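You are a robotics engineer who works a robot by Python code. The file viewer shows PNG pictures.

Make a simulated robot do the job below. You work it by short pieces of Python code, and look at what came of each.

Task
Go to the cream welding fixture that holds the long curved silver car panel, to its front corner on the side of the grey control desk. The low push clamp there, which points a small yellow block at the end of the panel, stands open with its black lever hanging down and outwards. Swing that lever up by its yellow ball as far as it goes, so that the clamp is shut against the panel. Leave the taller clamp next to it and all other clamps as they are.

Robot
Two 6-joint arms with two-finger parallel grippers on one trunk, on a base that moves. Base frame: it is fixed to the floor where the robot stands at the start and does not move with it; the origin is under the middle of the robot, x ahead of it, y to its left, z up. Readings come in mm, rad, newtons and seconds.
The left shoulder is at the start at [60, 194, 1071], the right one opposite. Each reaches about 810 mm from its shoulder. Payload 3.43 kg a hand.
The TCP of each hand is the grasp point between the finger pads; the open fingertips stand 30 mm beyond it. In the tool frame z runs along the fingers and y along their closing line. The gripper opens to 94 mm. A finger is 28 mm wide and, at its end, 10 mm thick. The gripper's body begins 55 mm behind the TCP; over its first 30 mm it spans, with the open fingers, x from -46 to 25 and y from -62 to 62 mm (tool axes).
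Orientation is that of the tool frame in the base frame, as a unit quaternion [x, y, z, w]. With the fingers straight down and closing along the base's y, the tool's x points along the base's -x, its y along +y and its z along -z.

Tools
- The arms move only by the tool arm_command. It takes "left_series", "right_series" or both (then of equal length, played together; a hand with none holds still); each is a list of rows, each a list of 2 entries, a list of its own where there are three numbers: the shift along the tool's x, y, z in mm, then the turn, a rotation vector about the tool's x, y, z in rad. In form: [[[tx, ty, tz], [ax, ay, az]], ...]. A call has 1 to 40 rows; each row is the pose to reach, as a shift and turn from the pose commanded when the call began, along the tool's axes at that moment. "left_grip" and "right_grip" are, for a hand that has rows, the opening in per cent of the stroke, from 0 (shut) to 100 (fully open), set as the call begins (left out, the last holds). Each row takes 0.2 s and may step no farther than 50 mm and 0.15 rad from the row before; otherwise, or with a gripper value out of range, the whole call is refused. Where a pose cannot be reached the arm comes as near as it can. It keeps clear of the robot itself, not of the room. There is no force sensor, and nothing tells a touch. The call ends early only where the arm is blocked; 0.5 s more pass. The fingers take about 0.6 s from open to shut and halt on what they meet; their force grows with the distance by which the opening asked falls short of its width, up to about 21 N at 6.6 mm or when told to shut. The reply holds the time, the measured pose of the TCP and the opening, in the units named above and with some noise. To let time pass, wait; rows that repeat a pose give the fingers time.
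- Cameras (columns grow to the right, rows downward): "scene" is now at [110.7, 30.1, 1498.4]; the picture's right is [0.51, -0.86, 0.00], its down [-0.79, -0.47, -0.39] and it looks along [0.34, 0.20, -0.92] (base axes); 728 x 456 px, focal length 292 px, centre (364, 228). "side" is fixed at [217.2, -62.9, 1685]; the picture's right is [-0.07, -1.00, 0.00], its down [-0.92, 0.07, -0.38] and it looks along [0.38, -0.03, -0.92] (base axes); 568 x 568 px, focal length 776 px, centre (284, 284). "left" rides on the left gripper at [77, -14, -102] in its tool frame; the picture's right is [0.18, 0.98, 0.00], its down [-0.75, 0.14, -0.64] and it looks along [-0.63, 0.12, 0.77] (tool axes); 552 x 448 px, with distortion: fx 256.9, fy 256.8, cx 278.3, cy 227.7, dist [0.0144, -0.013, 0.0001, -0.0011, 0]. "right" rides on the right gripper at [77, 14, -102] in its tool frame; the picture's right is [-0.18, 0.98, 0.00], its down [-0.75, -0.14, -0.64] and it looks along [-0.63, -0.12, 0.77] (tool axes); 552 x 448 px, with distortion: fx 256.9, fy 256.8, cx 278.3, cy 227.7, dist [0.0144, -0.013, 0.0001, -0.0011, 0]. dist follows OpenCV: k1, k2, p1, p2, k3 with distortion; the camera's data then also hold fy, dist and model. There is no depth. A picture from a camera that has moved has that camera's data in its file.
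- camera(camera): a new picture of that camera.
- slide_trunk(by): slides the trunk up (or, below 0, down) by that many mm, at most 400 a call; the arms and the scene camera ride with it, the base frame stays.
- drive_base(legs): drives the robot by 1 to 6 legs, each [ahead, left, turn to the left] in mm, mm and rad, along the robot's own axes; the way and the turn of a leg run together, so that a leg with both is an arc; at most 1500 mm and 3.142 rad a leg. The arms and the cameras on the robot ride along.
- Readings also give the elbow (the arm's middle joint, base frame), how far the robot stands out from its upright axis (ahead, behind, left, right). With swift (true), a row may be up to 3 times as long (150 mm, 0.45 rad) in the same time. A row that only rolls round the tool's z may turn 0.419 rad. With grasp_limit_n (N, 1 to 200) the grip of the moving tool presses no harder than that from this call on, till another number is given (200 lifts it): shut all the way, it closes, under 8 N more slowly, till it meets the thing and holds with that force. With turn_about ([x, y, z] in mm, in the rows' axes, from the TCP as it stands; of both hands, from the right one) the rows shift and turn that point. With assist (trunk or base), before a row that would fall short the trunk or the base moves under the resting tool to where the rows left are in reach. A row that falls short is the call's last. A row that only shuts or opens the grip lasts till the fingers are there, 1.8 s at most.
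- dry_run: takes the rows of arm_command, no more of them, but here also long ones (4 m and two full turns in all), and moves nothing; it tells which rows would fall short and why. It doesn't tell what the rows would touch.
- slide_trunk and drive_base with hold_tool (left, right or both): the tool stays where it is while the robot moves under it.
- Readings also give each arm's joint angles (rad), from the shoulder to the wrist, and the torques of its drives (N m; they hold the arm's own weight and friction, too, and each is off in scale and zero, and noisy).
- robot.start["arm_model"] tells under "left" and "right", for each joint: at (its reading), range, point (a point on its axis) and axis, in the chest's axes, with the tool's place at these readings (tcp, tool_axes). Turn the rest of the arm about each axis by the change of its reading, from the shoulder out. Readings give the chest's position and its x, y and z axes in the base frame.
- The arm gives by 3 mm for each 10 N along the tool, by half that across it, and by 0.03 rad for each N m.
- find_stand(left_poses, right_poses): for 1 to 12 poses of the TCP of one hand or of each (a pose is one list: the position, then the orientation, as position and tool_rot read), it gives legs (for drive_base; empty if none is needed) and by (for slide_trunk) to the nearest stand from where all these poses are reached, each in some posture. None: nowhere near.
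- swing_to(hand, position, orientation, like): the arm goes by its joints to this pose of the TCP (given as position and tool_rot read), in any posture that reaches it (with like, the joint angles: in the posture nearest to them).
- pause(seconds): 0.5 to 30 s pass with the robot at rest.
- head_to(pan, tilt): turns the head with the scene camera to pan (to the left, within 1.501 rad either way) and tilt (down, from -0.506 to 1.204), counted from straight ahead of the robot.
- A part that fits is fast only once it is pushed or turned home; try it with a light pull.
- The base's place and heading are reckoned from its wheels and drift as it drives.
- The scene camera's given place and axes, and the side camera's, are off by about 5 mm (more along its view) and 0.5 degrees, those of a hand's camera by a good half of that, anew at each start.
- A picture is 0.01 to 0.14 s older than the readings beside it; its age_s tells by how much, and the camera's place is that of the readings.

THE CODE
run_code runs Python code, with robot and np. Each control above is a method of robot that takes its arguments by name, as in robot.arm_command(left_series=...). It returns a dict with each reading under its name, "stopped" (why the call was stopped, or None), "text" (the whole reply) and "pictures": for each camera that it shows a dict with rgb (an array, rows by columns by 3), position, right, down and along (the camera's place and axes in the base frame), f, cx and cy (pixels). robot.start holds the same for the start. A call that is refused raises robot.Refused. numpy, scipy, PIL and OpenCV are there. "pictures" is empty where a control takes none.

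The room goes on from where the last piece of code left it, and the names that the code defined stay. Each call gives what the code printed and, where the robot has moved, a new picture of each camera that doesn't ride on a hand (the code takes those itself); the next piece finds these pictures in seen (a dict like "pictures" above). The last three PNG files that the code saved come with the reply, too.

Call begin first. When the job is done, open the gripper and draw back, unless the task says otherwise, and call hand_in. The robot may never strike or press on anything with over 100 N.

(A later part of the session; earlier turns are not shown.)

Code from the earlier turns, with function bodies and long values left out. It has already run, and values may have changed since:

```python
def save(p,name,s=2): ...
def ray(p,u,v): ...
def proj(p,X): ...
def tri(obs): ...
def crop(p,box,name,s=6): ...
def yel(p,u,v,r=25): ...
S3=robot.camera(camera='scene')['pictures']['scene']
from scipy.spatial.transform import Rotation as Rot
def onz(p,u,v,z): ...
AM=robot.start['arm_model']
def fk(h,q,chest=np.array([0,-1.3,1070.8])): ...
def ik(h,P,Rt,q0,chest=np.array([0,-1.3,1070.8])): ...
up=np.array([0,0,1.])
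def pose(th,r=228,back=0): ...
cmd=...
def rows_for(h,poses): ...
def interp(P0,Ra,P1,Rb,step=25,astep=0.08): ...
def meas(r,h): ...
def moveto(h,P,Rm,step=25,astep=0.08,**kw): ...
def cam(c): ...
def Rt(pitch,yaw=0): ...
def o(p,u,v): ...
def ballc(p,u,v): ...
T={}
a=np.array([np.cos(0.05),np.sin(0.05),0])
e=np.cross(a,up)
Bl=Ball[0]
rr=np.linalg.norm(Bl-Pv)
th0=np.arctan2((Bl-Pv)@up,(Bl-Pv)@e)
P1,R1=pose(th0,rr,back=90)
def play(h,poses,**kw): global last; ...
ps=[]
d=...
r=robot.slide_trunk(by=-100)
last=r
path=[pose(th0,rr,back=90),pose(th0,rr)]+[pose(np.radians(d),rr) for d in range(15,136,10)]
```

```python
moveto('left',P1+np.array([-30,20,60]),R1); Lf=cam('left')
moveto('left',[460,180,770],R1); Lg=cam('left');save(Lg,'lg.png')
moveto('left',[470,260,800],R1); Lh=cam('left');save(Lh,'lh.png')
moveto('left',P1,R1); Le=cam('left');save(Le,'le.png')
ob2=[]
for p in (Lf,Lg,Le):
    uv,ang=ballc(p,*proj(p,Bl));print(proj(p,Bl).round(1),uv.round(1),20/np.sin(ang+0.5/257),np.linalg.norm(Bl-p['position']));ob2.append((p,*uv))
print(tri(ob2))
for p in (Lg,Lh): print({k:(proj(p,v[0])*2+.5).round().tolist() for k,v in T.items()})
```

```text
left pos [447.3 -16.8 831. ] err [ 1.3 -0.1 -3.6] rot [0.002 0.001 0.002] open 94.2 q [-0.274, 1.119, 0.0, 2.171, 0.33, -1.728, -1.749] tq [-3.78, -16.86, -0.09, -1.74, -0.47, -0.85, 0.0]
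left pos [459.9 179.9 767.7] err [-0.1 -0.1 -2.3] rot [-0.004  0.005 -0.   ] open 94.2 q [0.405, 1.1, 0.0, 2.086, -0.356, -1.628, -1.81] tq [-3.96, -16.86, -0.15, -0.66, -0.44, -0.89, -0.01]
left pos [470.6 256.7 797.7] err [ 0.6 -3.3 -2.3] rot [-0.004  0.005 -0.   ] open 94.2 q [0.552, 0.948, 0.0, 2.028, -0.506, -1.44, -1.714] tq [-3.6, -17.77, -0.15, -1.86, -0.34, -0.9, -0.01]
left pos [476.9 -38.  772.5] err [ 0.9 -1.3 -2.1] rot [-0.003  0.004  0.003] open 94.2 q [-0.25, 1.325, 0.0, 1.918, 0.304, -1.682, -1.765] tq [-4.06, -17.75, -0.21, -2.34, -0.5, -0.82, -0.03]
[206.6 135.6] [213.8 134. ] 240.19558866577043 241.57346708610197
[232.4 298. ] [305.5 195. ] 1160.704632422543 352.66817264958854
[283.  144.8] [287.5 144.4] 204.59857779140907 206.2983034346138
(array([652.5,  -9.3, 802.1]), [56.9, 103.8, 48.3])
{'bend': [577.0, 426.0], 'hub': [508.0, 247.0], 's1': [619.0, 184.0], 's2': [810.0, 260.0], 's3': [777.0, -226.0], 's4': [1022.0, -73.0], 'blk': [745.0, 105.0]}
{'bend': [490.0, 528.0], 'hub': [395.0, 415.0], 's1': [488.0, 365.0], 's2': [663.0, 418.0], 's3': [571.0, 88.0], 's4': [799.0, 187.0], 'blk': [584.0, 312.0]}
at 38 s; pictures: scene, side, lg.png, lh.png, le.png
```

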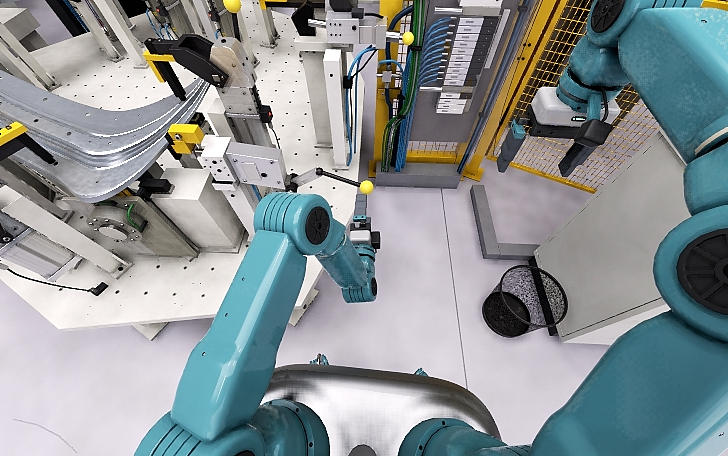

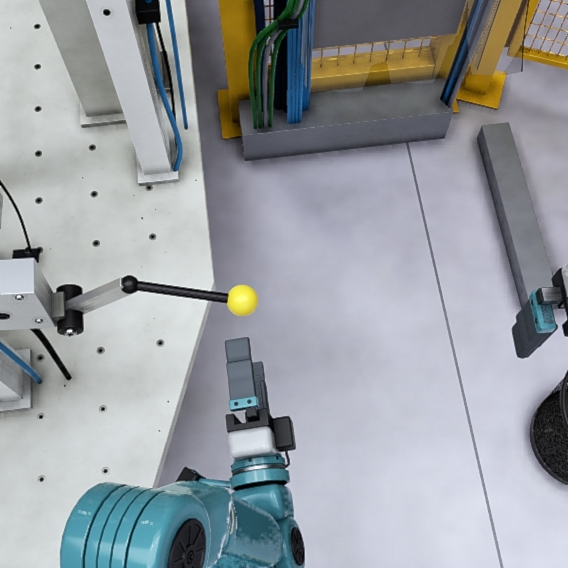

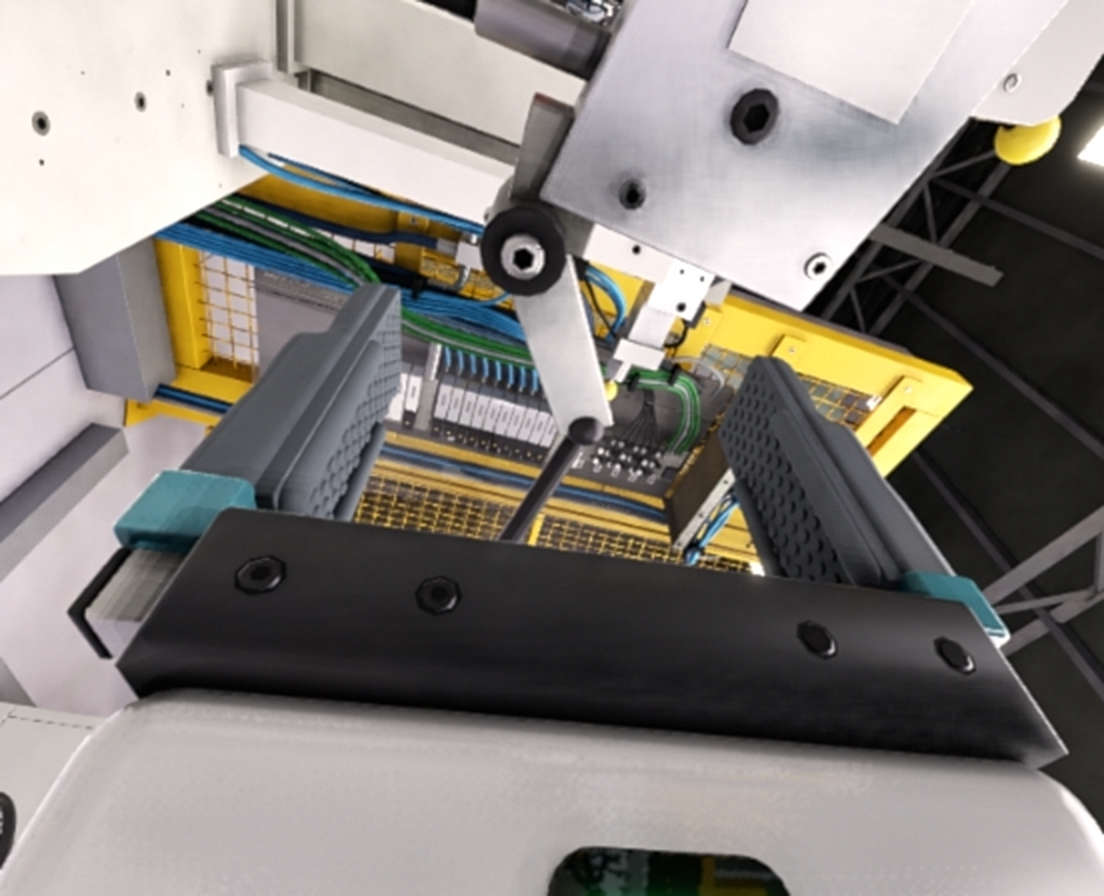

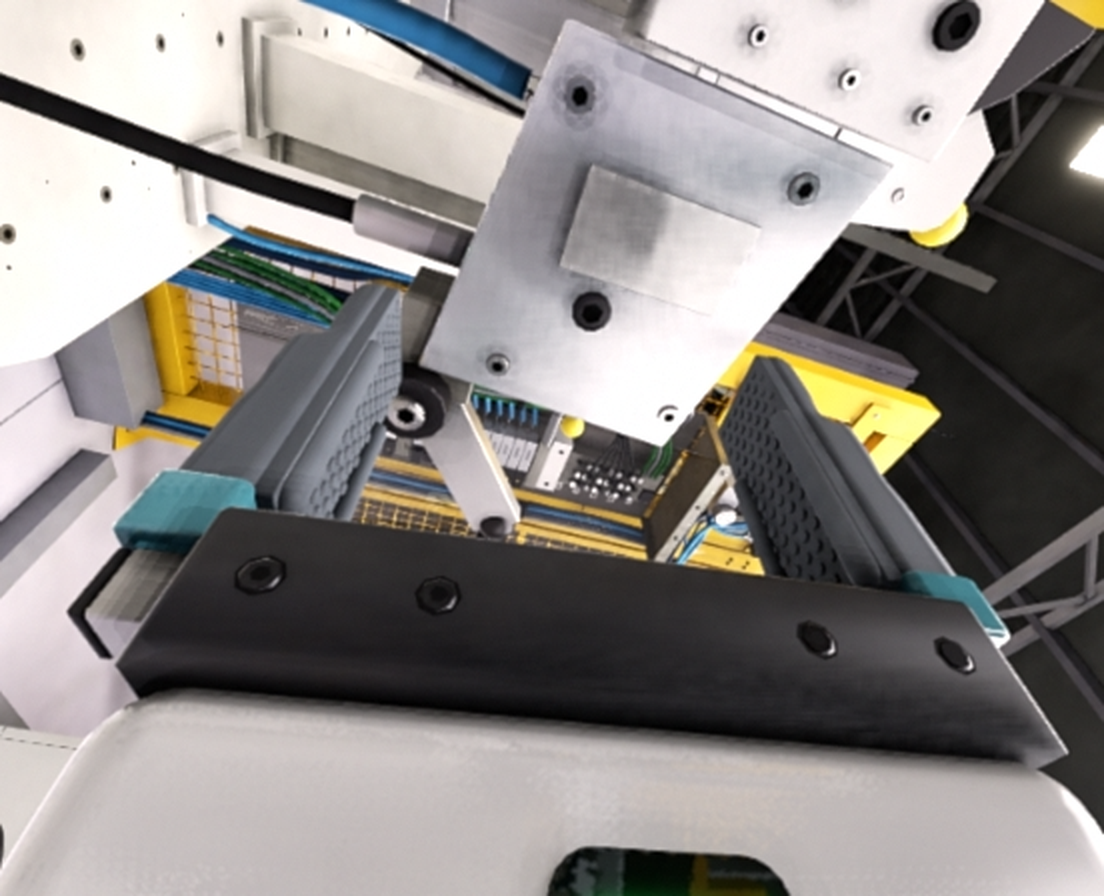

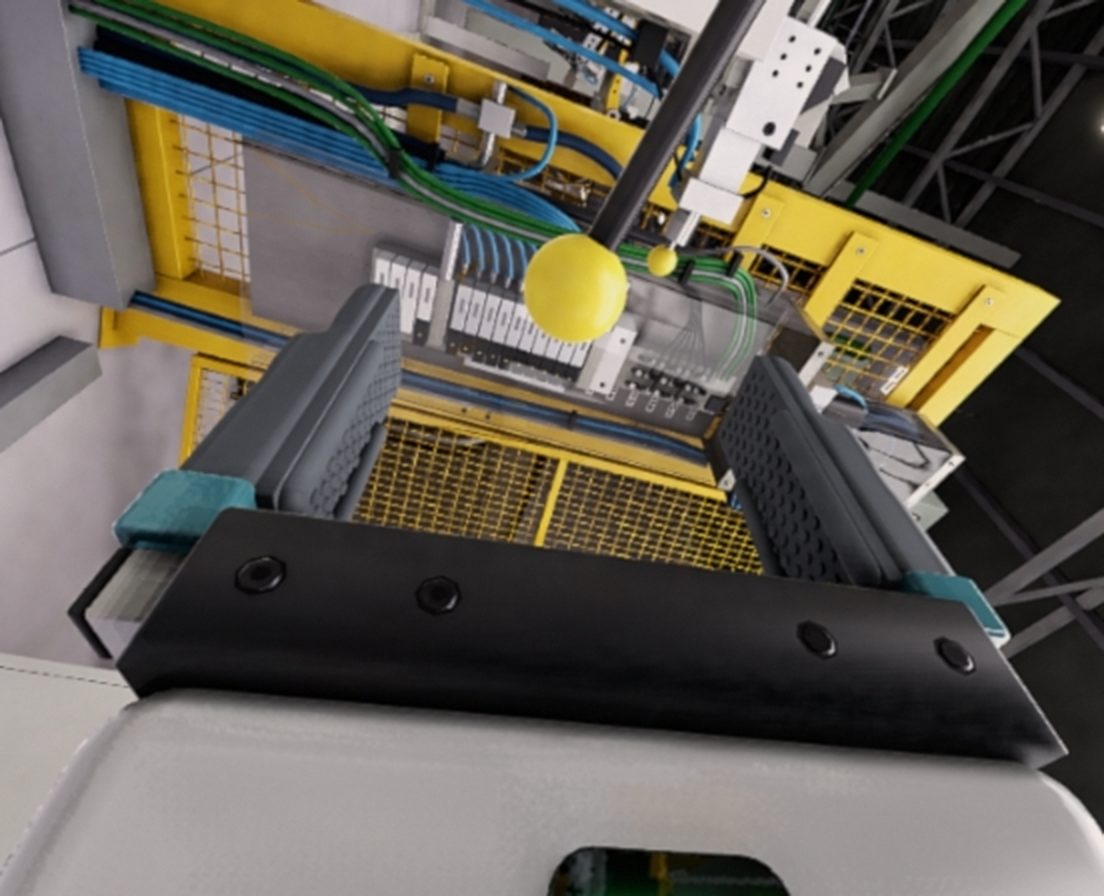

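```python
for k,(u1,u2) in {'hub':((523,258),(405,414)),'s1':((632,194),(497,364)),'s2':((820,266),(669,413)),'blk':((755,116),(591,311))}.items():
    t=tri([o(Lg,*u1),o(Lh,*u2)]);print(k,t,(t[0]-T[k][0]).round(1))
    if k=='hub':H2=t[0]
print('ball',tri([ob2[0],ob2[2]]))
for p in (Lf,Le):
    uv,ang=ballc(p,*proj(p,Bl));o_,d_=ray(p,*uv);print(o_+d_*20/np.sin(ang+0.4/257))
```

```text
hub (array([555.2, 189.6, 751.4]), [1.7, 1.7]) [ 5.6 -3.1  4.9]
s1 (array([562.2, 221.5, 784. ]), [1.5, 1.5]) [ 4.5 -1.6  5. ]
s2 (array([563. , 220.2, 865.5]), [2.2, 2.2]) [ 5.9 -1.   6. ]
blk (array([559.6, 256.3, 813.6]), [1.6, 1.6]) [ 4.1 -1.   4.6]
ball (array([575.4, -33.1, 779.1]), [0.7, 0.7])
[567.38198314 -29.53086955 780.046064  ]
[565.031375   -30.60151956 777.64917666]
at 38 s; pictures: none, as the robot has not moved
```

```python
Bl=np.array([568,-31.5,779.]);H=np.array([553.5,191,751.2]);Pv=H+a*((Bl-H)@a)
rr=np.linalg.norm(Bl-Pv);th0=np.arctan2((Bl-Pv)@up,(Bl-Pv)@e);print(Pv,rr,np.degrees(th0))
r=moveto('left',*pose(th0,rr,back=60),step=15)
cmd['left']=meas(robot.pause(seconds=0.5),'left')
r=moveto('left',*pose(th0,rr),step=12)
Li=cam('left');save(Li,'li.png')
uv,ang=ballc(Li,*proj(Li,Bl));o_,d_=ray(Li,*uv);X=o_+d_*20/np.sin(ang+0.4/257);P,Rm=meas(r,'left');print(X,'in tool',Rm.T@(X-P))
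crop(cam('side'),(140,220,340,420),'d.png',4)
```

```text
[556.8573126  191.16800566 751.2       ] 224.67318537428898 7.107725795650339
left pos [508.8 -35.  776.2] err [ 0.7 -0.5 -2.8] rot [0.001 0.004 0.003] open 94.2 q [-0.223, 1.316, 0.0, 1.82, 0.274, -1.58, -1.798] tq [-4.03, -19.38, -0.12, -2.48, -0.57, -0.86, 0.02]
left pos [568.9 -30.6 776.2] err [ 0.9  0.9 -2.8] rot [-0.001 -0.    -0.007] open 94.2 q [-0.176, 1.351, 0.0, 1.58, 0.223, -1.379, -1.843] tq [-4.25, -20.55, -0.18, -3.61, -0.64, -0.8, -0.01]
[560.39752555 -28.65378784 776.11579242] in tool [ 2.30303364  0.20746923 -8.41070134]
at 41 s; pictures: scene, side, li.png, d.png
```

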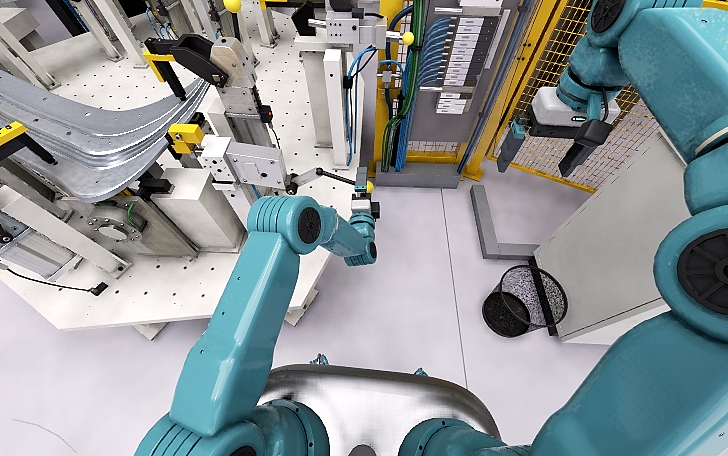

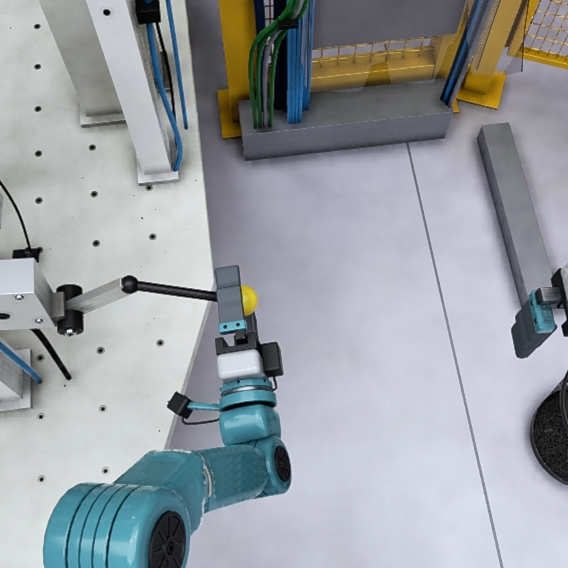

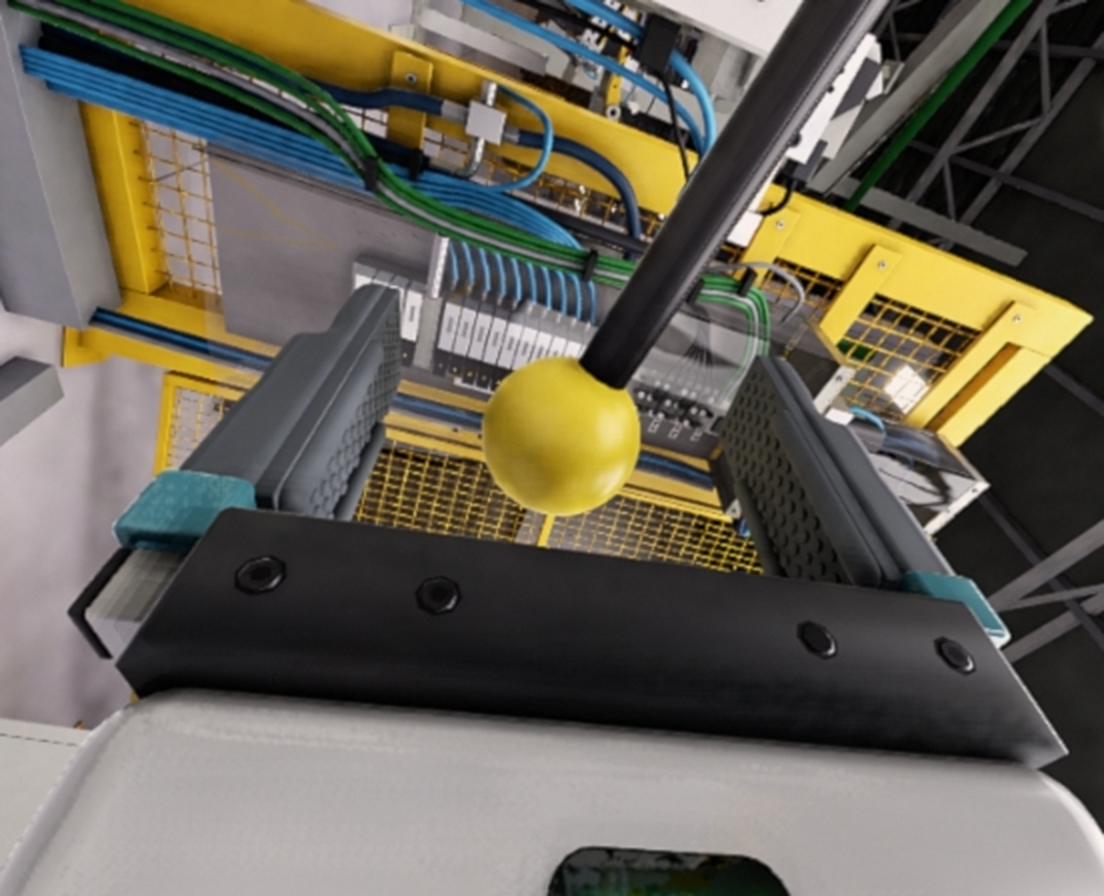

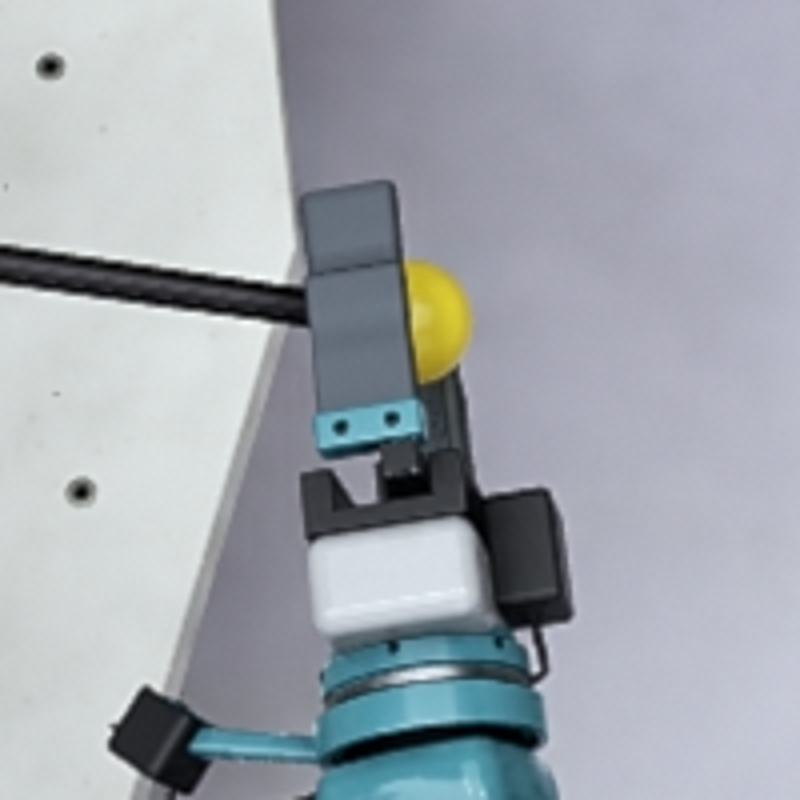

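```python
def axes_pts(h,q):
    m=AM[h];Rm=np.eye(3);t=np.zeros(3);out=[]
    for i in range(7):
        ax=np.array(m['axis'][i]);pt=np.array(m['point'][i])
        out.append((Rm@ax,Rm@pt+t))
        if np.linalg.norm(ax)<.5: continue
        Ri=Rot.from_rotvec(ax/np.linalg.norm(ax)*(q[i]-m['at'][i])).as_matrix()
        t=t+Rm@(pt-Ri@pt);Rm=Rm@Ri
    return out,Rm@np.array(m['tcp'])+t,Rm@np.array(m['tool_axes']).T
def force(r):
    ap,p,Rm=axes_pts('left',r['left_joint angles']);tq=np.array(r['left_joint torques'])
    J=np.array([np.cross(ap[i][0],(p-ap[i][1])/1000) for i in (4,5)])
    res=tq[[4,5]]-J@np.array([0,0,4.3])-np.array([-0.3,0])
    f=np.linalg.solve(J@Rm[:,:2],res)
    return f.round(1)   # along tool x (inward), tool y
def ang_of(P): return np.degrees(np.arctan2((P-Pv)@up,(P-Pv)@e))
def report(r):
    P,Rm=meas(r,'left');print('  angle %.1f radius %.1f axial %.1f F(in,y)'%(ang_of(P),np.hypot((P-Pv)@up,(P-Pv)@e),(P-Pv)@a),force(r),'open',r['left_opening'])
print('tool y',cmd['left'][1][:,1].round(2));report(last)
r=play('left',[cmd['left']]*5,left_grip=0);report(r)
thc=np.degrees(th0)
def swing(to,step=2.0):
    global thc
    n=int(max(1,np.ceil(abs(to-thc)/step)))
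    r=play('left',[pose(np.radians(x),rr) for x in np.linspace(thc,to,n+1)[1:]]);thc=to;print('  cmd',round(to,1),end='');report(r);return r
for d in (12,18,25,32):
    r=swing(d)
    if np.abs(force(r)).max()>30:break
Lj=cam('left');save(Lj,'lj.png',1.5)
```

```text
tool y [-0.01  0.12  0.99]
  angle 6.4 radius 223.5 axial 0.9 F(in,y) [-0.  -0.1] open 94.2
left pos [568.5 -31.  776.6] err [ 0.5  0.5 -2.4] rot [ 0.001 -0.    -0.007] open 42.5 q [-0.178, 1.351, 0.0, 1.58, 0.223, -1.381, -1.845] tq [-4.36, -20.01, -0.21, -3.9, -0.54, -0.88, 0.0]
  angle 6.5 radius 223.9 axial 0.5 F(in,y) [0.5 0.2] open 42.5
left pos [567.  -28.3 794.5] err [-0.8  0.  -3.4] rot [ 0.001  0.001 -0.002] open 42.3 q [-0.188, 1.299, 0.0, 1.623, 0.241, -1.37, -1.763] tq [-3.57, -23.33, -0.2, -4.67, -0.31, -1.59, 0.05]
  cmd 12  angle 11.1 radius 223.9 axial -0.8 F(in,y) [2.3 3.4] open 42.3
left pos [567.5 -21.2 817.6] err [-0.  1. -3.] rot [-0.002  0.002 -0.003] open 42.3 q [-0.192, 1.225, 0.0, 1.677, 0.243, -1.356, -1.66] tq [-4.36, -23.06, -0.24, -5.0, -0.75, -1.51, 0.03]
  cmd 18  angle 17.3 radius 222.8 axial 0.0 F(in,y) [-0.2  3.5] open 42.3
left pos [567.1 -10.1 844.4] err [ 0.1  2.1 -1.8] rot [ 0.001  0.    -0.003] open 42.4 q [-0.188, 1.143, 0.0, 1.735, 0.239, -1.333, -1.548] tq [-4.56, -22.88, -0.22, -5.14, -0.85, -1.45, -0.06]
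  cmd 25  angle 24.8 radius 222.0 axial 0.2 F(in,y) [-1.1  3.1] open 42.4
left pos [566.8   0.9 867.5] err [ 0.4  0.  -2.8] rot [ 0.001 -0.003 -0.003] open 42.3 q [-0.18, 1.065, 0.0, 1.787, 0.229, -1.307, -1.428] tq [-5.14, -22.68, -0.19, -6.14, -1.11, -1.5, -0.02]
  cmd 32  angle 31.4 radius 223.2 axial 0.4 F(in,y) [-2.8  3. ] open 42.3
at 47 s; pictures: scene, side, lj.png
```

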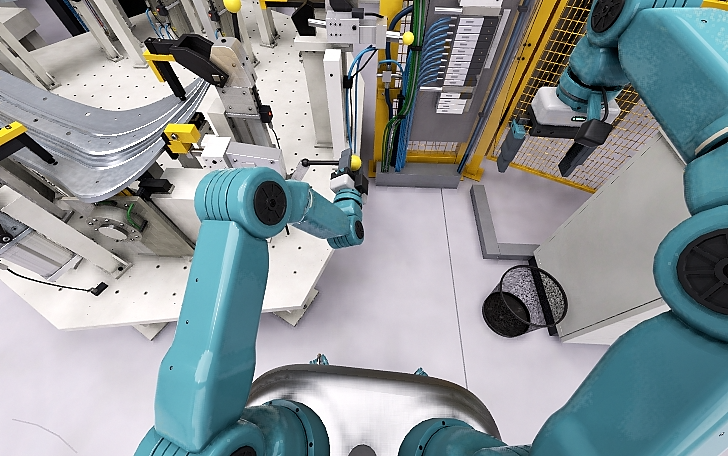

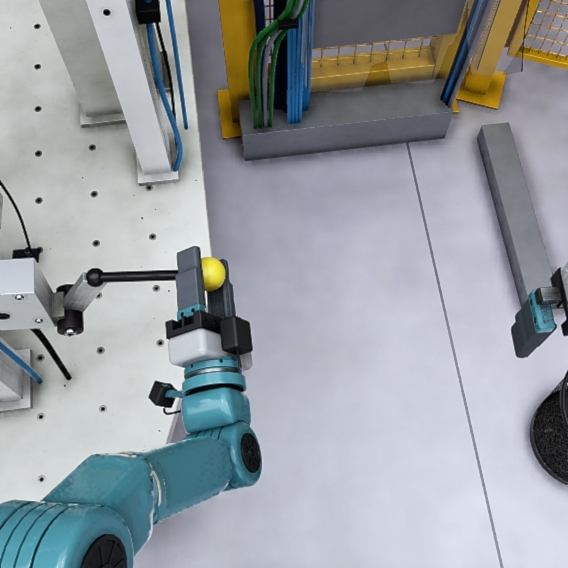

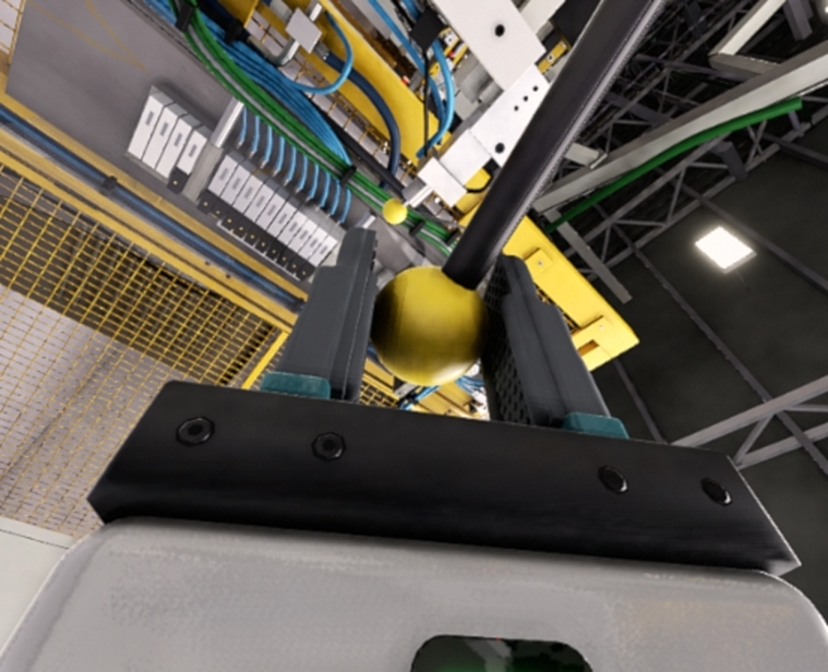

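```python
while thc<72:
    r=swing(thc+1.5)
    if np.abs(force(r)).max()>10:break
Lj=cam('left');save(Lj,'lj.png',1.5)
crop(cam('side'),(0,180,280,420),'d.png',3)
```

```text
left pos [566.8   5.  873. ] err [ 0.6  0.9 -2.2] rot [-0.001 -0.002 -0.005] open 41.7 q [-0.176, 1.049, 0.0, 1.798, 0.227, -1.302, -1.401] tq [-5.28, -22.43, -0.26, -4.97, -1.23, -1.56, 0.03]
  cmd 33.5  angle 33.2 radius 222.7 axial 0.6 F(in,y) [-3.6  3.1] open 41.7
left pos [567.    7.8 878.2] err [ 0.9  0.4 -1.9] rot [ 0.002 -0.004 -0.005] open 41.9 q [-0.173, 1.033, 0.0, 1.806, 0.225, -1.295, -1.377] tq [-5.37, -21.87, -0.17, -6.06, -1.32, -1.58, 0.0]
  cmd 35.0  angle 34.7 radius 223.3 axial 1.0 F(in,y) [-4.1  3. ] open 41.9
left pos [565.9  11.4 882.6] err [ 0.   0.6 -2.2] rot [-0.    -0.004 -0.004] open 41.9 q [-0.169, 1.018, 0.0, 1.815, 0.22, -1.29, -1.351] tq [-4.78, -22.78, -0.18, -5.73, -1.1, -1.6, 0.04]
  cmd 36.5  angle 36.1 radius 222.9 axial 0.0 F(in,y) [-3.1  3.3] open 41.9
left pos [566.4  14.4 886.8] err [ 0.7  0.1 -2.7] rot [-0.001 -0.004 -0.006] open 41.5 q [-0.164, 1.004, 0.0, 1.824, 0.215, -1.283, -1.323] tq [-3.99, -22.92, -0.2, -6.42, -0.88, -1.54, 0.03]
  cmd 38.0  angle 37.5 radius 223.0 axial 0.7 F(in,y) [-2.1  3.2] open 41.5
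left pos [565.3  18.5 891.7] err [-0.2  0.5 -2.4] rot [-0.    -0.006 -0.007] open 41.5 q [-0.159, 0.984, 0.0, 1.834, 0.208, -1.274, -1.297] tq [-4.44, -21.78, -0.2, -7.1, -1.0, -1.41, -0.01]
  cmd 39.5  angle 39.1 radius 222.8 axial -0.2 F(in,y) [-2.6  2.3] open 41.5
left pos [565.7  24.  897.8] err [ 0.4  2.2 -0.8] rot [-0.002 -0.005 -0.001] open 41.6 q [-0.157, 0.965, 0.0, 1.845, 0.211, -1.267, -1.272] tq [-4.74, -21.77, -0.13, -5.71, -1.09, -1.44, 0.03]
  cmd 41.0  angle 41.2 radius 222.5 axial 0.5 F(in,y) [-3.1  2.3] open 41.6
left pos [565.9  27.8 901.9] err [ 0.8  2.1 -1.1] rot [-0.002 -0.005 -0.003] open 41.4 q [-0.152, 0.953, 0.0, 1.852, 0.204, -1.26, -1.244] tq [-3.87, -22.25, -0.21, -6.5, -0.78, -1.51, 0.04]
  cmd 42.5  angle 42.6 radius 222.4 axial 0.9 F(in,y) [-1.8  3. ] open 41.4
left pos [565.   29.4 905.3] err [ 0.1 -0.4 -2. ] rot [-0.001 -0.006 -0.007] open 41.4 q [-0.145, 0.937, 0.0, 1.859, 0.195, -1.253, -1.218] tq [-4.31, -21.51, -0.15, -7.11, -0.94, -1.49, 0.02]
  cmd 44.0  angle 43.6 radius 223.6 axial 0.0 F(in,y) [-2.6  2.6] open 41.4
left pos [565.9  34.1 908.9] err [ 1.2  0.2 -2.5] rot [ 0.001  0.002 -0.006] open 41.2 q [-0.14, 0.916, 0.0, 1.869, 0.194, -1.236, -1.194] tq [-3.99, -22.15, -0.17, -6.67, -0.91, -1.51, 0.05]
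  cmd 45.5  angle 45.1 radius 222.8 axial 1.2 F(in,y) [-2.6  2.7] open 41.2
left pos [563.6  38.2 913.9] err [-0.9  0.1 -1.6] rot [ 0.005 -0.002 -0.007] open 41.5 q [-0.133, 0.901, 0.0, 1.878, 0.183, -1.229, -1.166] tq [-4.02, -20.85, -0.22, -7.18, -0.49, -1.45, 0.03]
  cmd 47.0  angle 46.7 radius 223.4 axial -0.9 F(in,y) [-0.5  3.2] open 41.5
left pos [563.7  43.4 916.8] err [-0.6  0.9 -2.7] rot [ 0.002 -0.003 -0.003] open 41.0 q [-0.127, 0.888, 0.0, 1.881, 0.182, -1.223, -1.14] tq [-3.17, -20.83, -0.15, -6.25, -0.38, -1.4, 0.06]
  cmd 48.5  angle 48.2 radius 222.0 axial -0.6 F(in,y) [-0.   3.2] open 41.0
left pos [564.3  46.7 922.4] err [ 0.2 -0.2 -0.9] rot [ 0.004 -0.004 -0.006] open 40.6 q [-0.12, 0.874, 0.0, 1.888, 0.171, -1.218, -1.112] tq [-3.07, -21.06, -0.17, -6.9, -0.34, -1.34, 0.04]
  cmd 50.0  angle 49.8 radius 224.1 axial 0.2 F(in,y) [0.2 3. ] open 40.6
left pos [563.2  51.5 926.6] err [-0.6  0.  -0.4] rot [ 0.003 -0.006 -0.01 ] open 39.9 q [-0.112, 0.857, 0.0, 1.897, 0.159, -1.21, -1.082] tq [-4.04, -20.48, -0.13, -6.87, -0.56, -1.33, 0.02]
  cmd 51.5  angle 51.4 radius 224.3 axial -0.6 F(in,y) [-0.9  2.4] open 39.9
left pos [563.7  56.5 929.3] err [ 0.1  0.4 -1.3] rot [-0.002 -0.    -0.001] open 39.8 q [-0.108, 0.841, 0.0, 1.904, 0.168, -1.194, -1.059] tq [-3.63, -21.7, -0.2, -6.84, -0.65, -1.5, 0.01]
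  cmd 53.0  angle 52.9 radius 223.4 axial 0.1 F(in,y) [-1.7  2.9] open 39.8
left pos [562.3  61.4 932.7] err [-1.1  0.5 -1.4] rot [-0.002  0.001 -0.002] open 39.8 q [-0.099, 0.827, 0.0, 1.908, 0.155, -1.183, -1.028] tq [-4.11, -20.9, -0.17, -6.86, -0.94, -1.39, 0.01]
  cmd 54.5  angle 54.4 radius 223.2 axial -1.0 F(in,y) [-2.9  1.6] open 39.8
left pos [561.5  67.9 938. ] err [-1.6  2.2  0.5] rot [-0.008 -0.001 -0.003] open 39.8 q [-0.087, 0.81, 0.0, 1.915, 0.143, -1.175, -0.993] tq [-4.99, -17.96, -0.21, -5.4, -1.36, -0.83, -0.1]
  cmd 56.0  angle 56.6 radius 223.8 axial -1.5 F(in,y) [-3.3 -2. ] open 39.8
left pos [562.1  74.6 941.5] err [-0.8  4.   0.8] rot [-0.01  -0.004 -0.002] open 39.9 q [-0.077, 0.794, 0.0, 1.92, 0.133, -1.166, -0.962] tq [-6.21, -16.94, -0.19, -5.75, -1.92, -0.62, -0.17]
  cmd 57.5  angle 58.5 radius 223.2 axial -0.6 F(in,y) [-5.1 -4.7] open 39.9
left pos [561.8  79.6 944.2] err [-0.8  4.   0.4] rot [-0.007 -0.006 -0.003] open 39.9 q [-0.066, 0.784, 0.0, 1.925, 0.12, -1.161, -0.934] tq [-6.66, -16.43, -0.22, -5.06, -1.53, -0.58, -0.1]
  cmd 59.0  angle 59.9 radius 223.0 axial -0.6 F(in,y) [-3.2 -3.8] open 39.9
left pos [561.4  81.  945.9] err [-1.   0.3 -0.8] rot [ 0.007 -0.006 -0.003] open 39.9 q [-0.061, 0.777, 0.0, 1.929, 0.115, -1.161, -0.922] tq [-4.17, -19.1, -0.2, -7.2, -0.31, -1.31, 0.11]
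  cmd 60.5  angle 60.5 radius 223.8 axial -1.0 F(in,y) [-0.2  2.9] open 39.9
left pos [561.5  81.1 946. ] err [-0.6 -4.7 -3.6] rot [ 0.011  0.008 -0.01 ] open 39.9 q [-0.059, 0.766, 0.0, 1.932, 0.112, -1.138, -0.897] tq [-1.19, -27.29, -0.17, -10.23, 1.0, -2.8, 0.22]
  cmd 62.0  angle 60.5 radius 223.8 axial -0.9 F(in,y) [ 0.7 13. ] open 39.9
at 58 s; pictures: scene, side, lj.png, d.png
```

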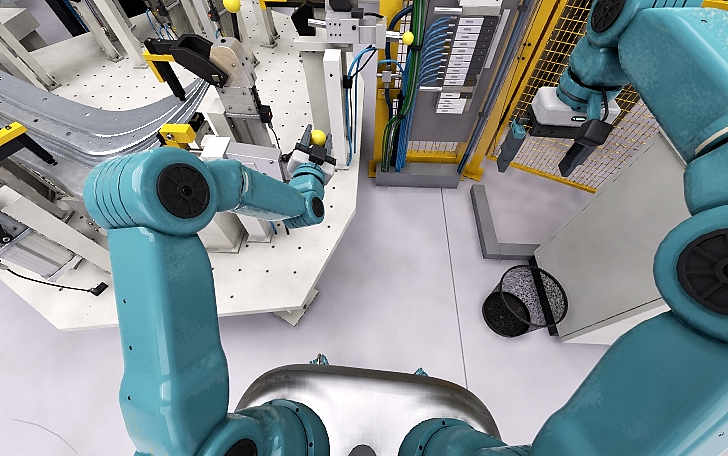

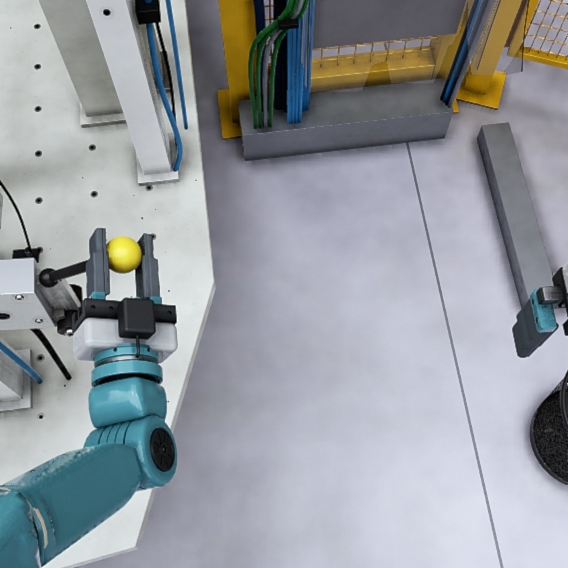

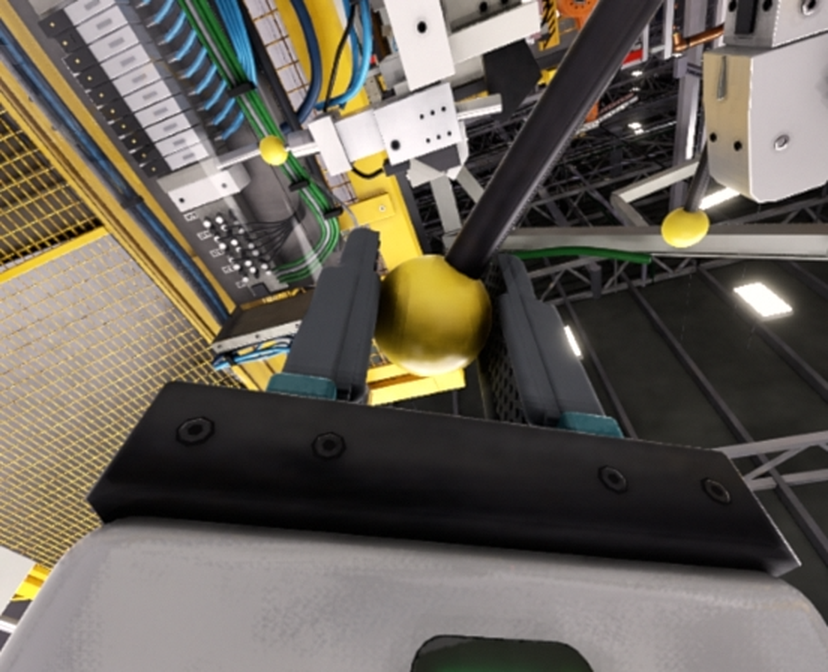

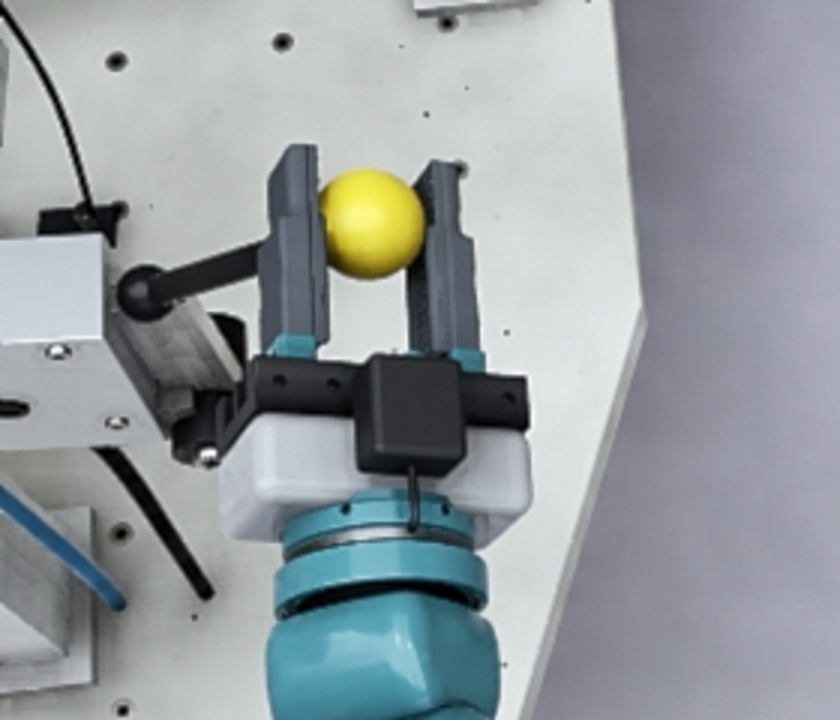

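```python
print(yel(cam('side'),124,254)[:3])
for d in (63,64):
    r=swing(d); print(yel(cam('side'),124,254)[:3])
    if np.abs(force(r)).max()>28:break
r=swing(60.5,step=1.2);print(yel(cam('side'),124,254)[:3])
```

```text
(123.6426831553307, 252.36706014614953, np.float64(17.32666466536021))
left pos [561.6  81.2 946. ] err [-0.4 -8.1 -5.4] rot [ 0.013  0.009 -0.014] open 39.9 q [-0.056, 0.763, 0.0, 1.934, 0.101, -1.134, -0.876] tq [2.0, -30.51, -0.23, -12.41, 2.17, -3.83, 0.27]
  cmd 63  angle 60.5 radius 223.7 axial -0.8 F(in,y) [ 2.1 20.9] open 39.9
(123.64857302742026, 252.623391158366, np.float64(17.364456211370022))
left pos [561.5  81.2 946. ] err [ -0.3 -11.6  -7.1] rot [ 0.018  0.015 -0.019] open 39.9 q [-0.054, 0.757, 0.0, 1.937, 0.099, -1.126, -0.864] tq [4.08, -34.69, -0.21, -13.83, 3.39, -4.49, 0.28]
  cmd 64  angle 60.5 radius 223.7 axial -0.9 F(in,y) [ 4.8 27.7] open 39.9
(123.65986394557824, 252.5710506424792, np.float64(17.255575776860173))
left pos [561.3  80.9 946.4] err [-1.1  0.2 -0.3] rot [-0.012 -0.001 -0.009] open 39.4 q [-0.061, 0.771, 0.0, 1.929, 0.11, -1.145, -0.899] tq [-3.5, -20.4, -0.23, -7.26, -0.18, -1.75, -0.18]
  cmd 60.5  angle 60.5 radius 224.2 axial -1.1 F(in,y) [-1.  5.] open 39.4
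(123.76128423040603, 252.5059490084986, np.float64(17.260324416824254))
at 60 s; pictures: scene, side
```

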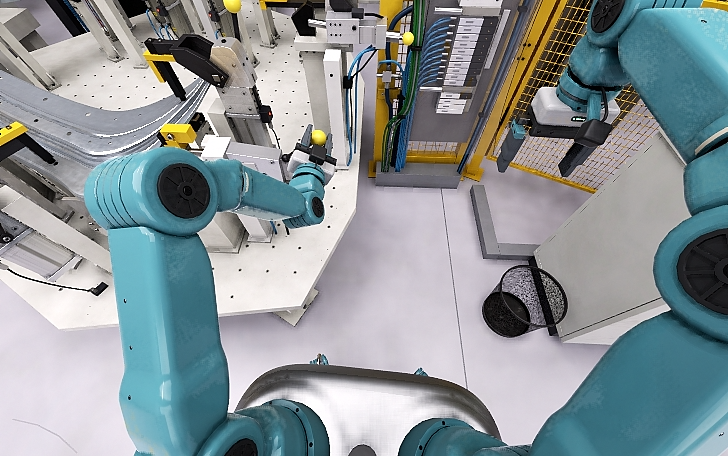

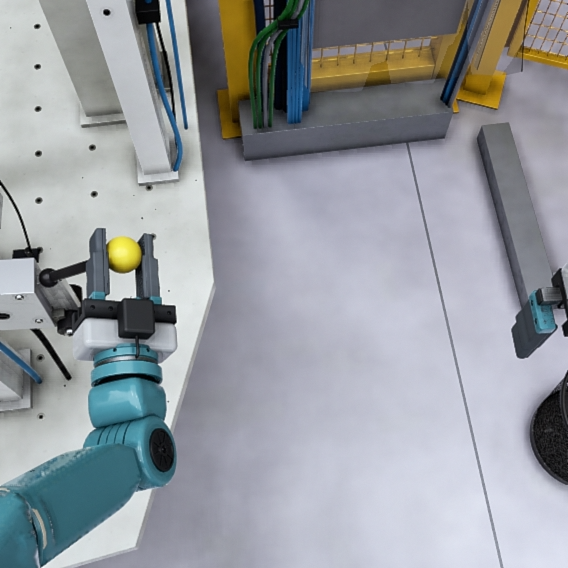

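```python
r=play('left',[cmd['left']]*5,left_grip=100);print(yel(cam('side'),124,254)[:3])
r=moveto('left',*pose(np.radians(60.5),rr,back=110),step=15)
r=moveto('left',[420,-20,900],cmd['left'][1])
robot.pause(seconds=3)
Dn=cam('side');print(yel(Dn,124,254)[:3]);crop(Dn,(0,180,280,420),'d.png',3)
Sn=cam('scene');crop(Sn,(130,70,380,230),'s.png',5)
```

```text
left pos [561.6  82.6 944.5] err [-0.8  1.9 -2.2] rot [-0.    -0.001 -0.003] open 93.9 q [-0.061, 0.775, 0.0, 1.925, 0.115, -1.148, -0.915] tq [-3.98, -17.4, -0.25, -4.77, -0.53, -0.84, 0.01]
(121.68967633072555, 254.1737996625249, np.float64(19.096873160257037))
left pos [455.3  75.6 945.1] err [ 2.8  0.4 -1.6] rot [-0.    -0.001 -0.003] open 93.9 q [-0.105, 0.635, 0.0, 2.365, 0.15, -1.447, -0.887] tq [-3.52, -13.43, -0.22, -3.06, -0.47, -0.92, 0.02]
left pos [420.3 -18.5 897.1] err [ 0.3  1.5 -2.9] rot [-0.    -0.001 -0.003] open 93.9 q [-0.384, 0.908, 0.0, 2.344, 0.433, -1.688, -0.819] tq [-3.37, -15.35, -0.17, -2.07, -0.43, -0.85, 0.01]
(121.57638252367856, 254.24320195539258, np.float64(19.13534506861935))
at 68 s; pictures: scene, side, d.png, s.png
```

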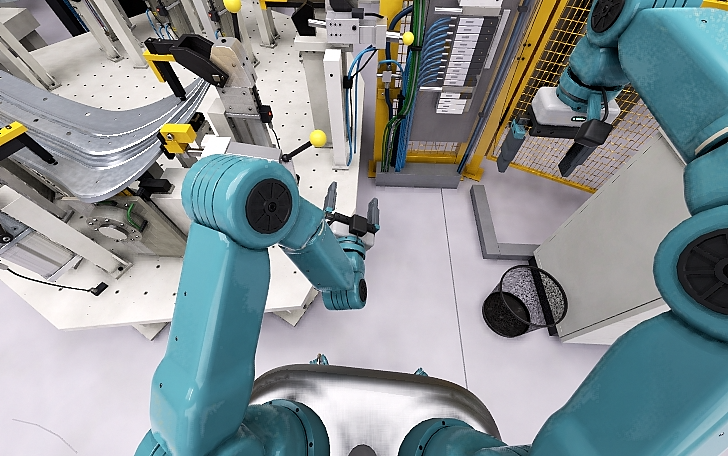

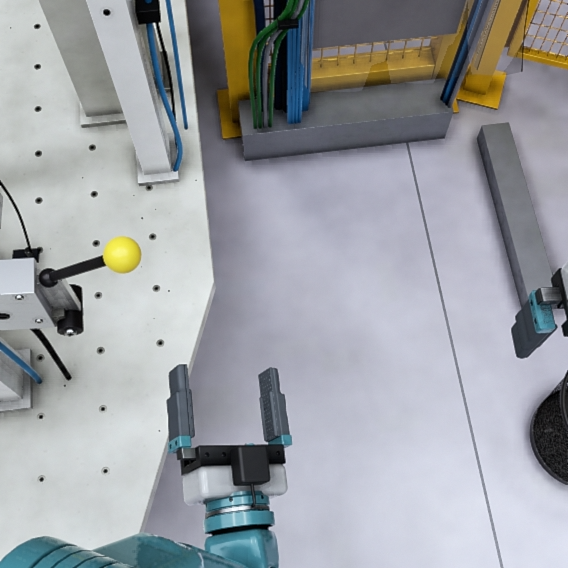

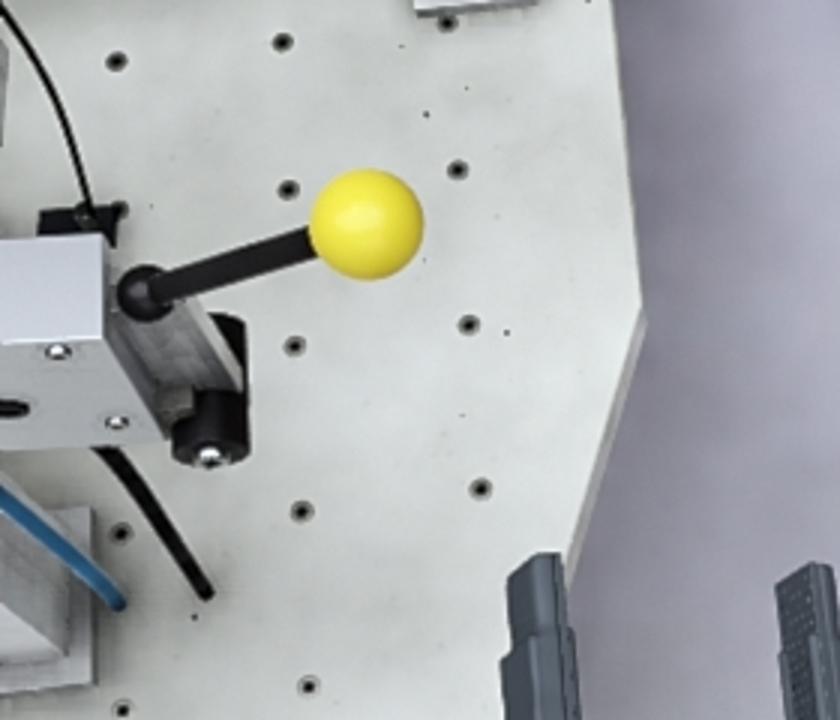

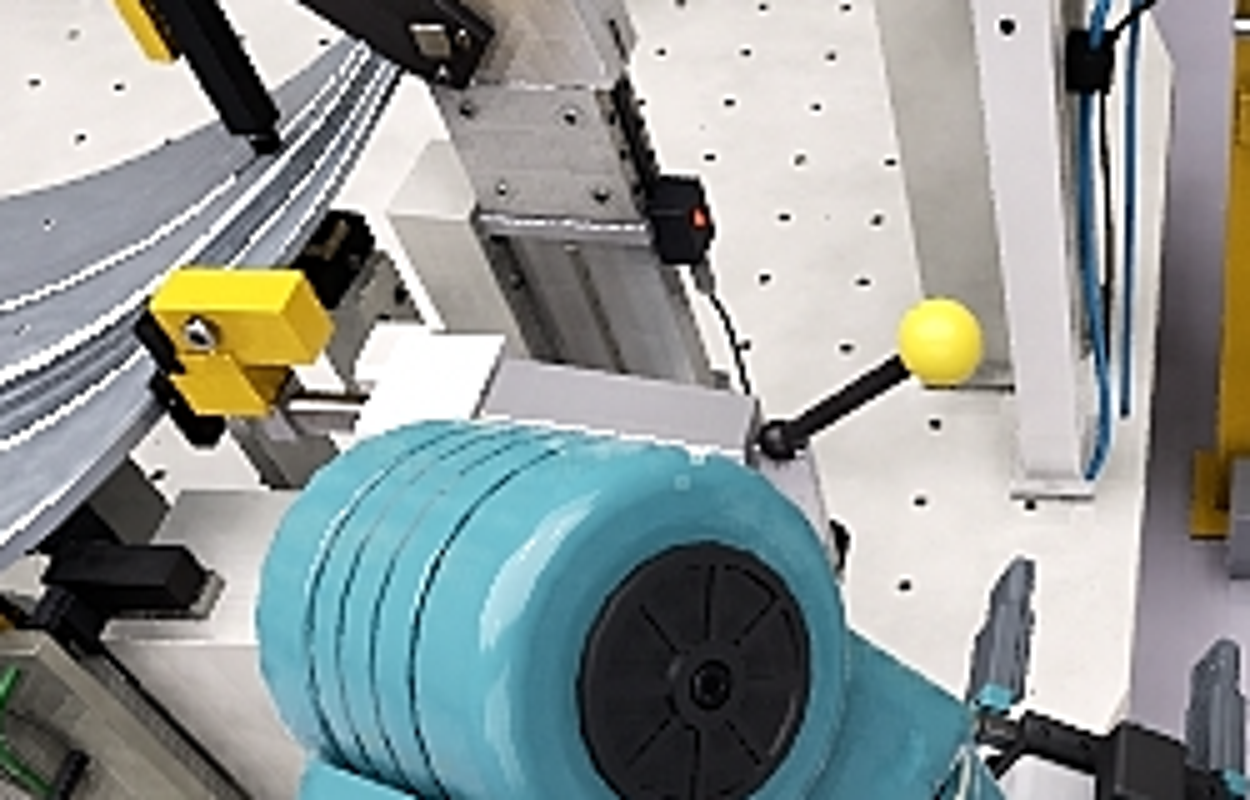

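Request:
hand_in()

```text
Handed in.
```

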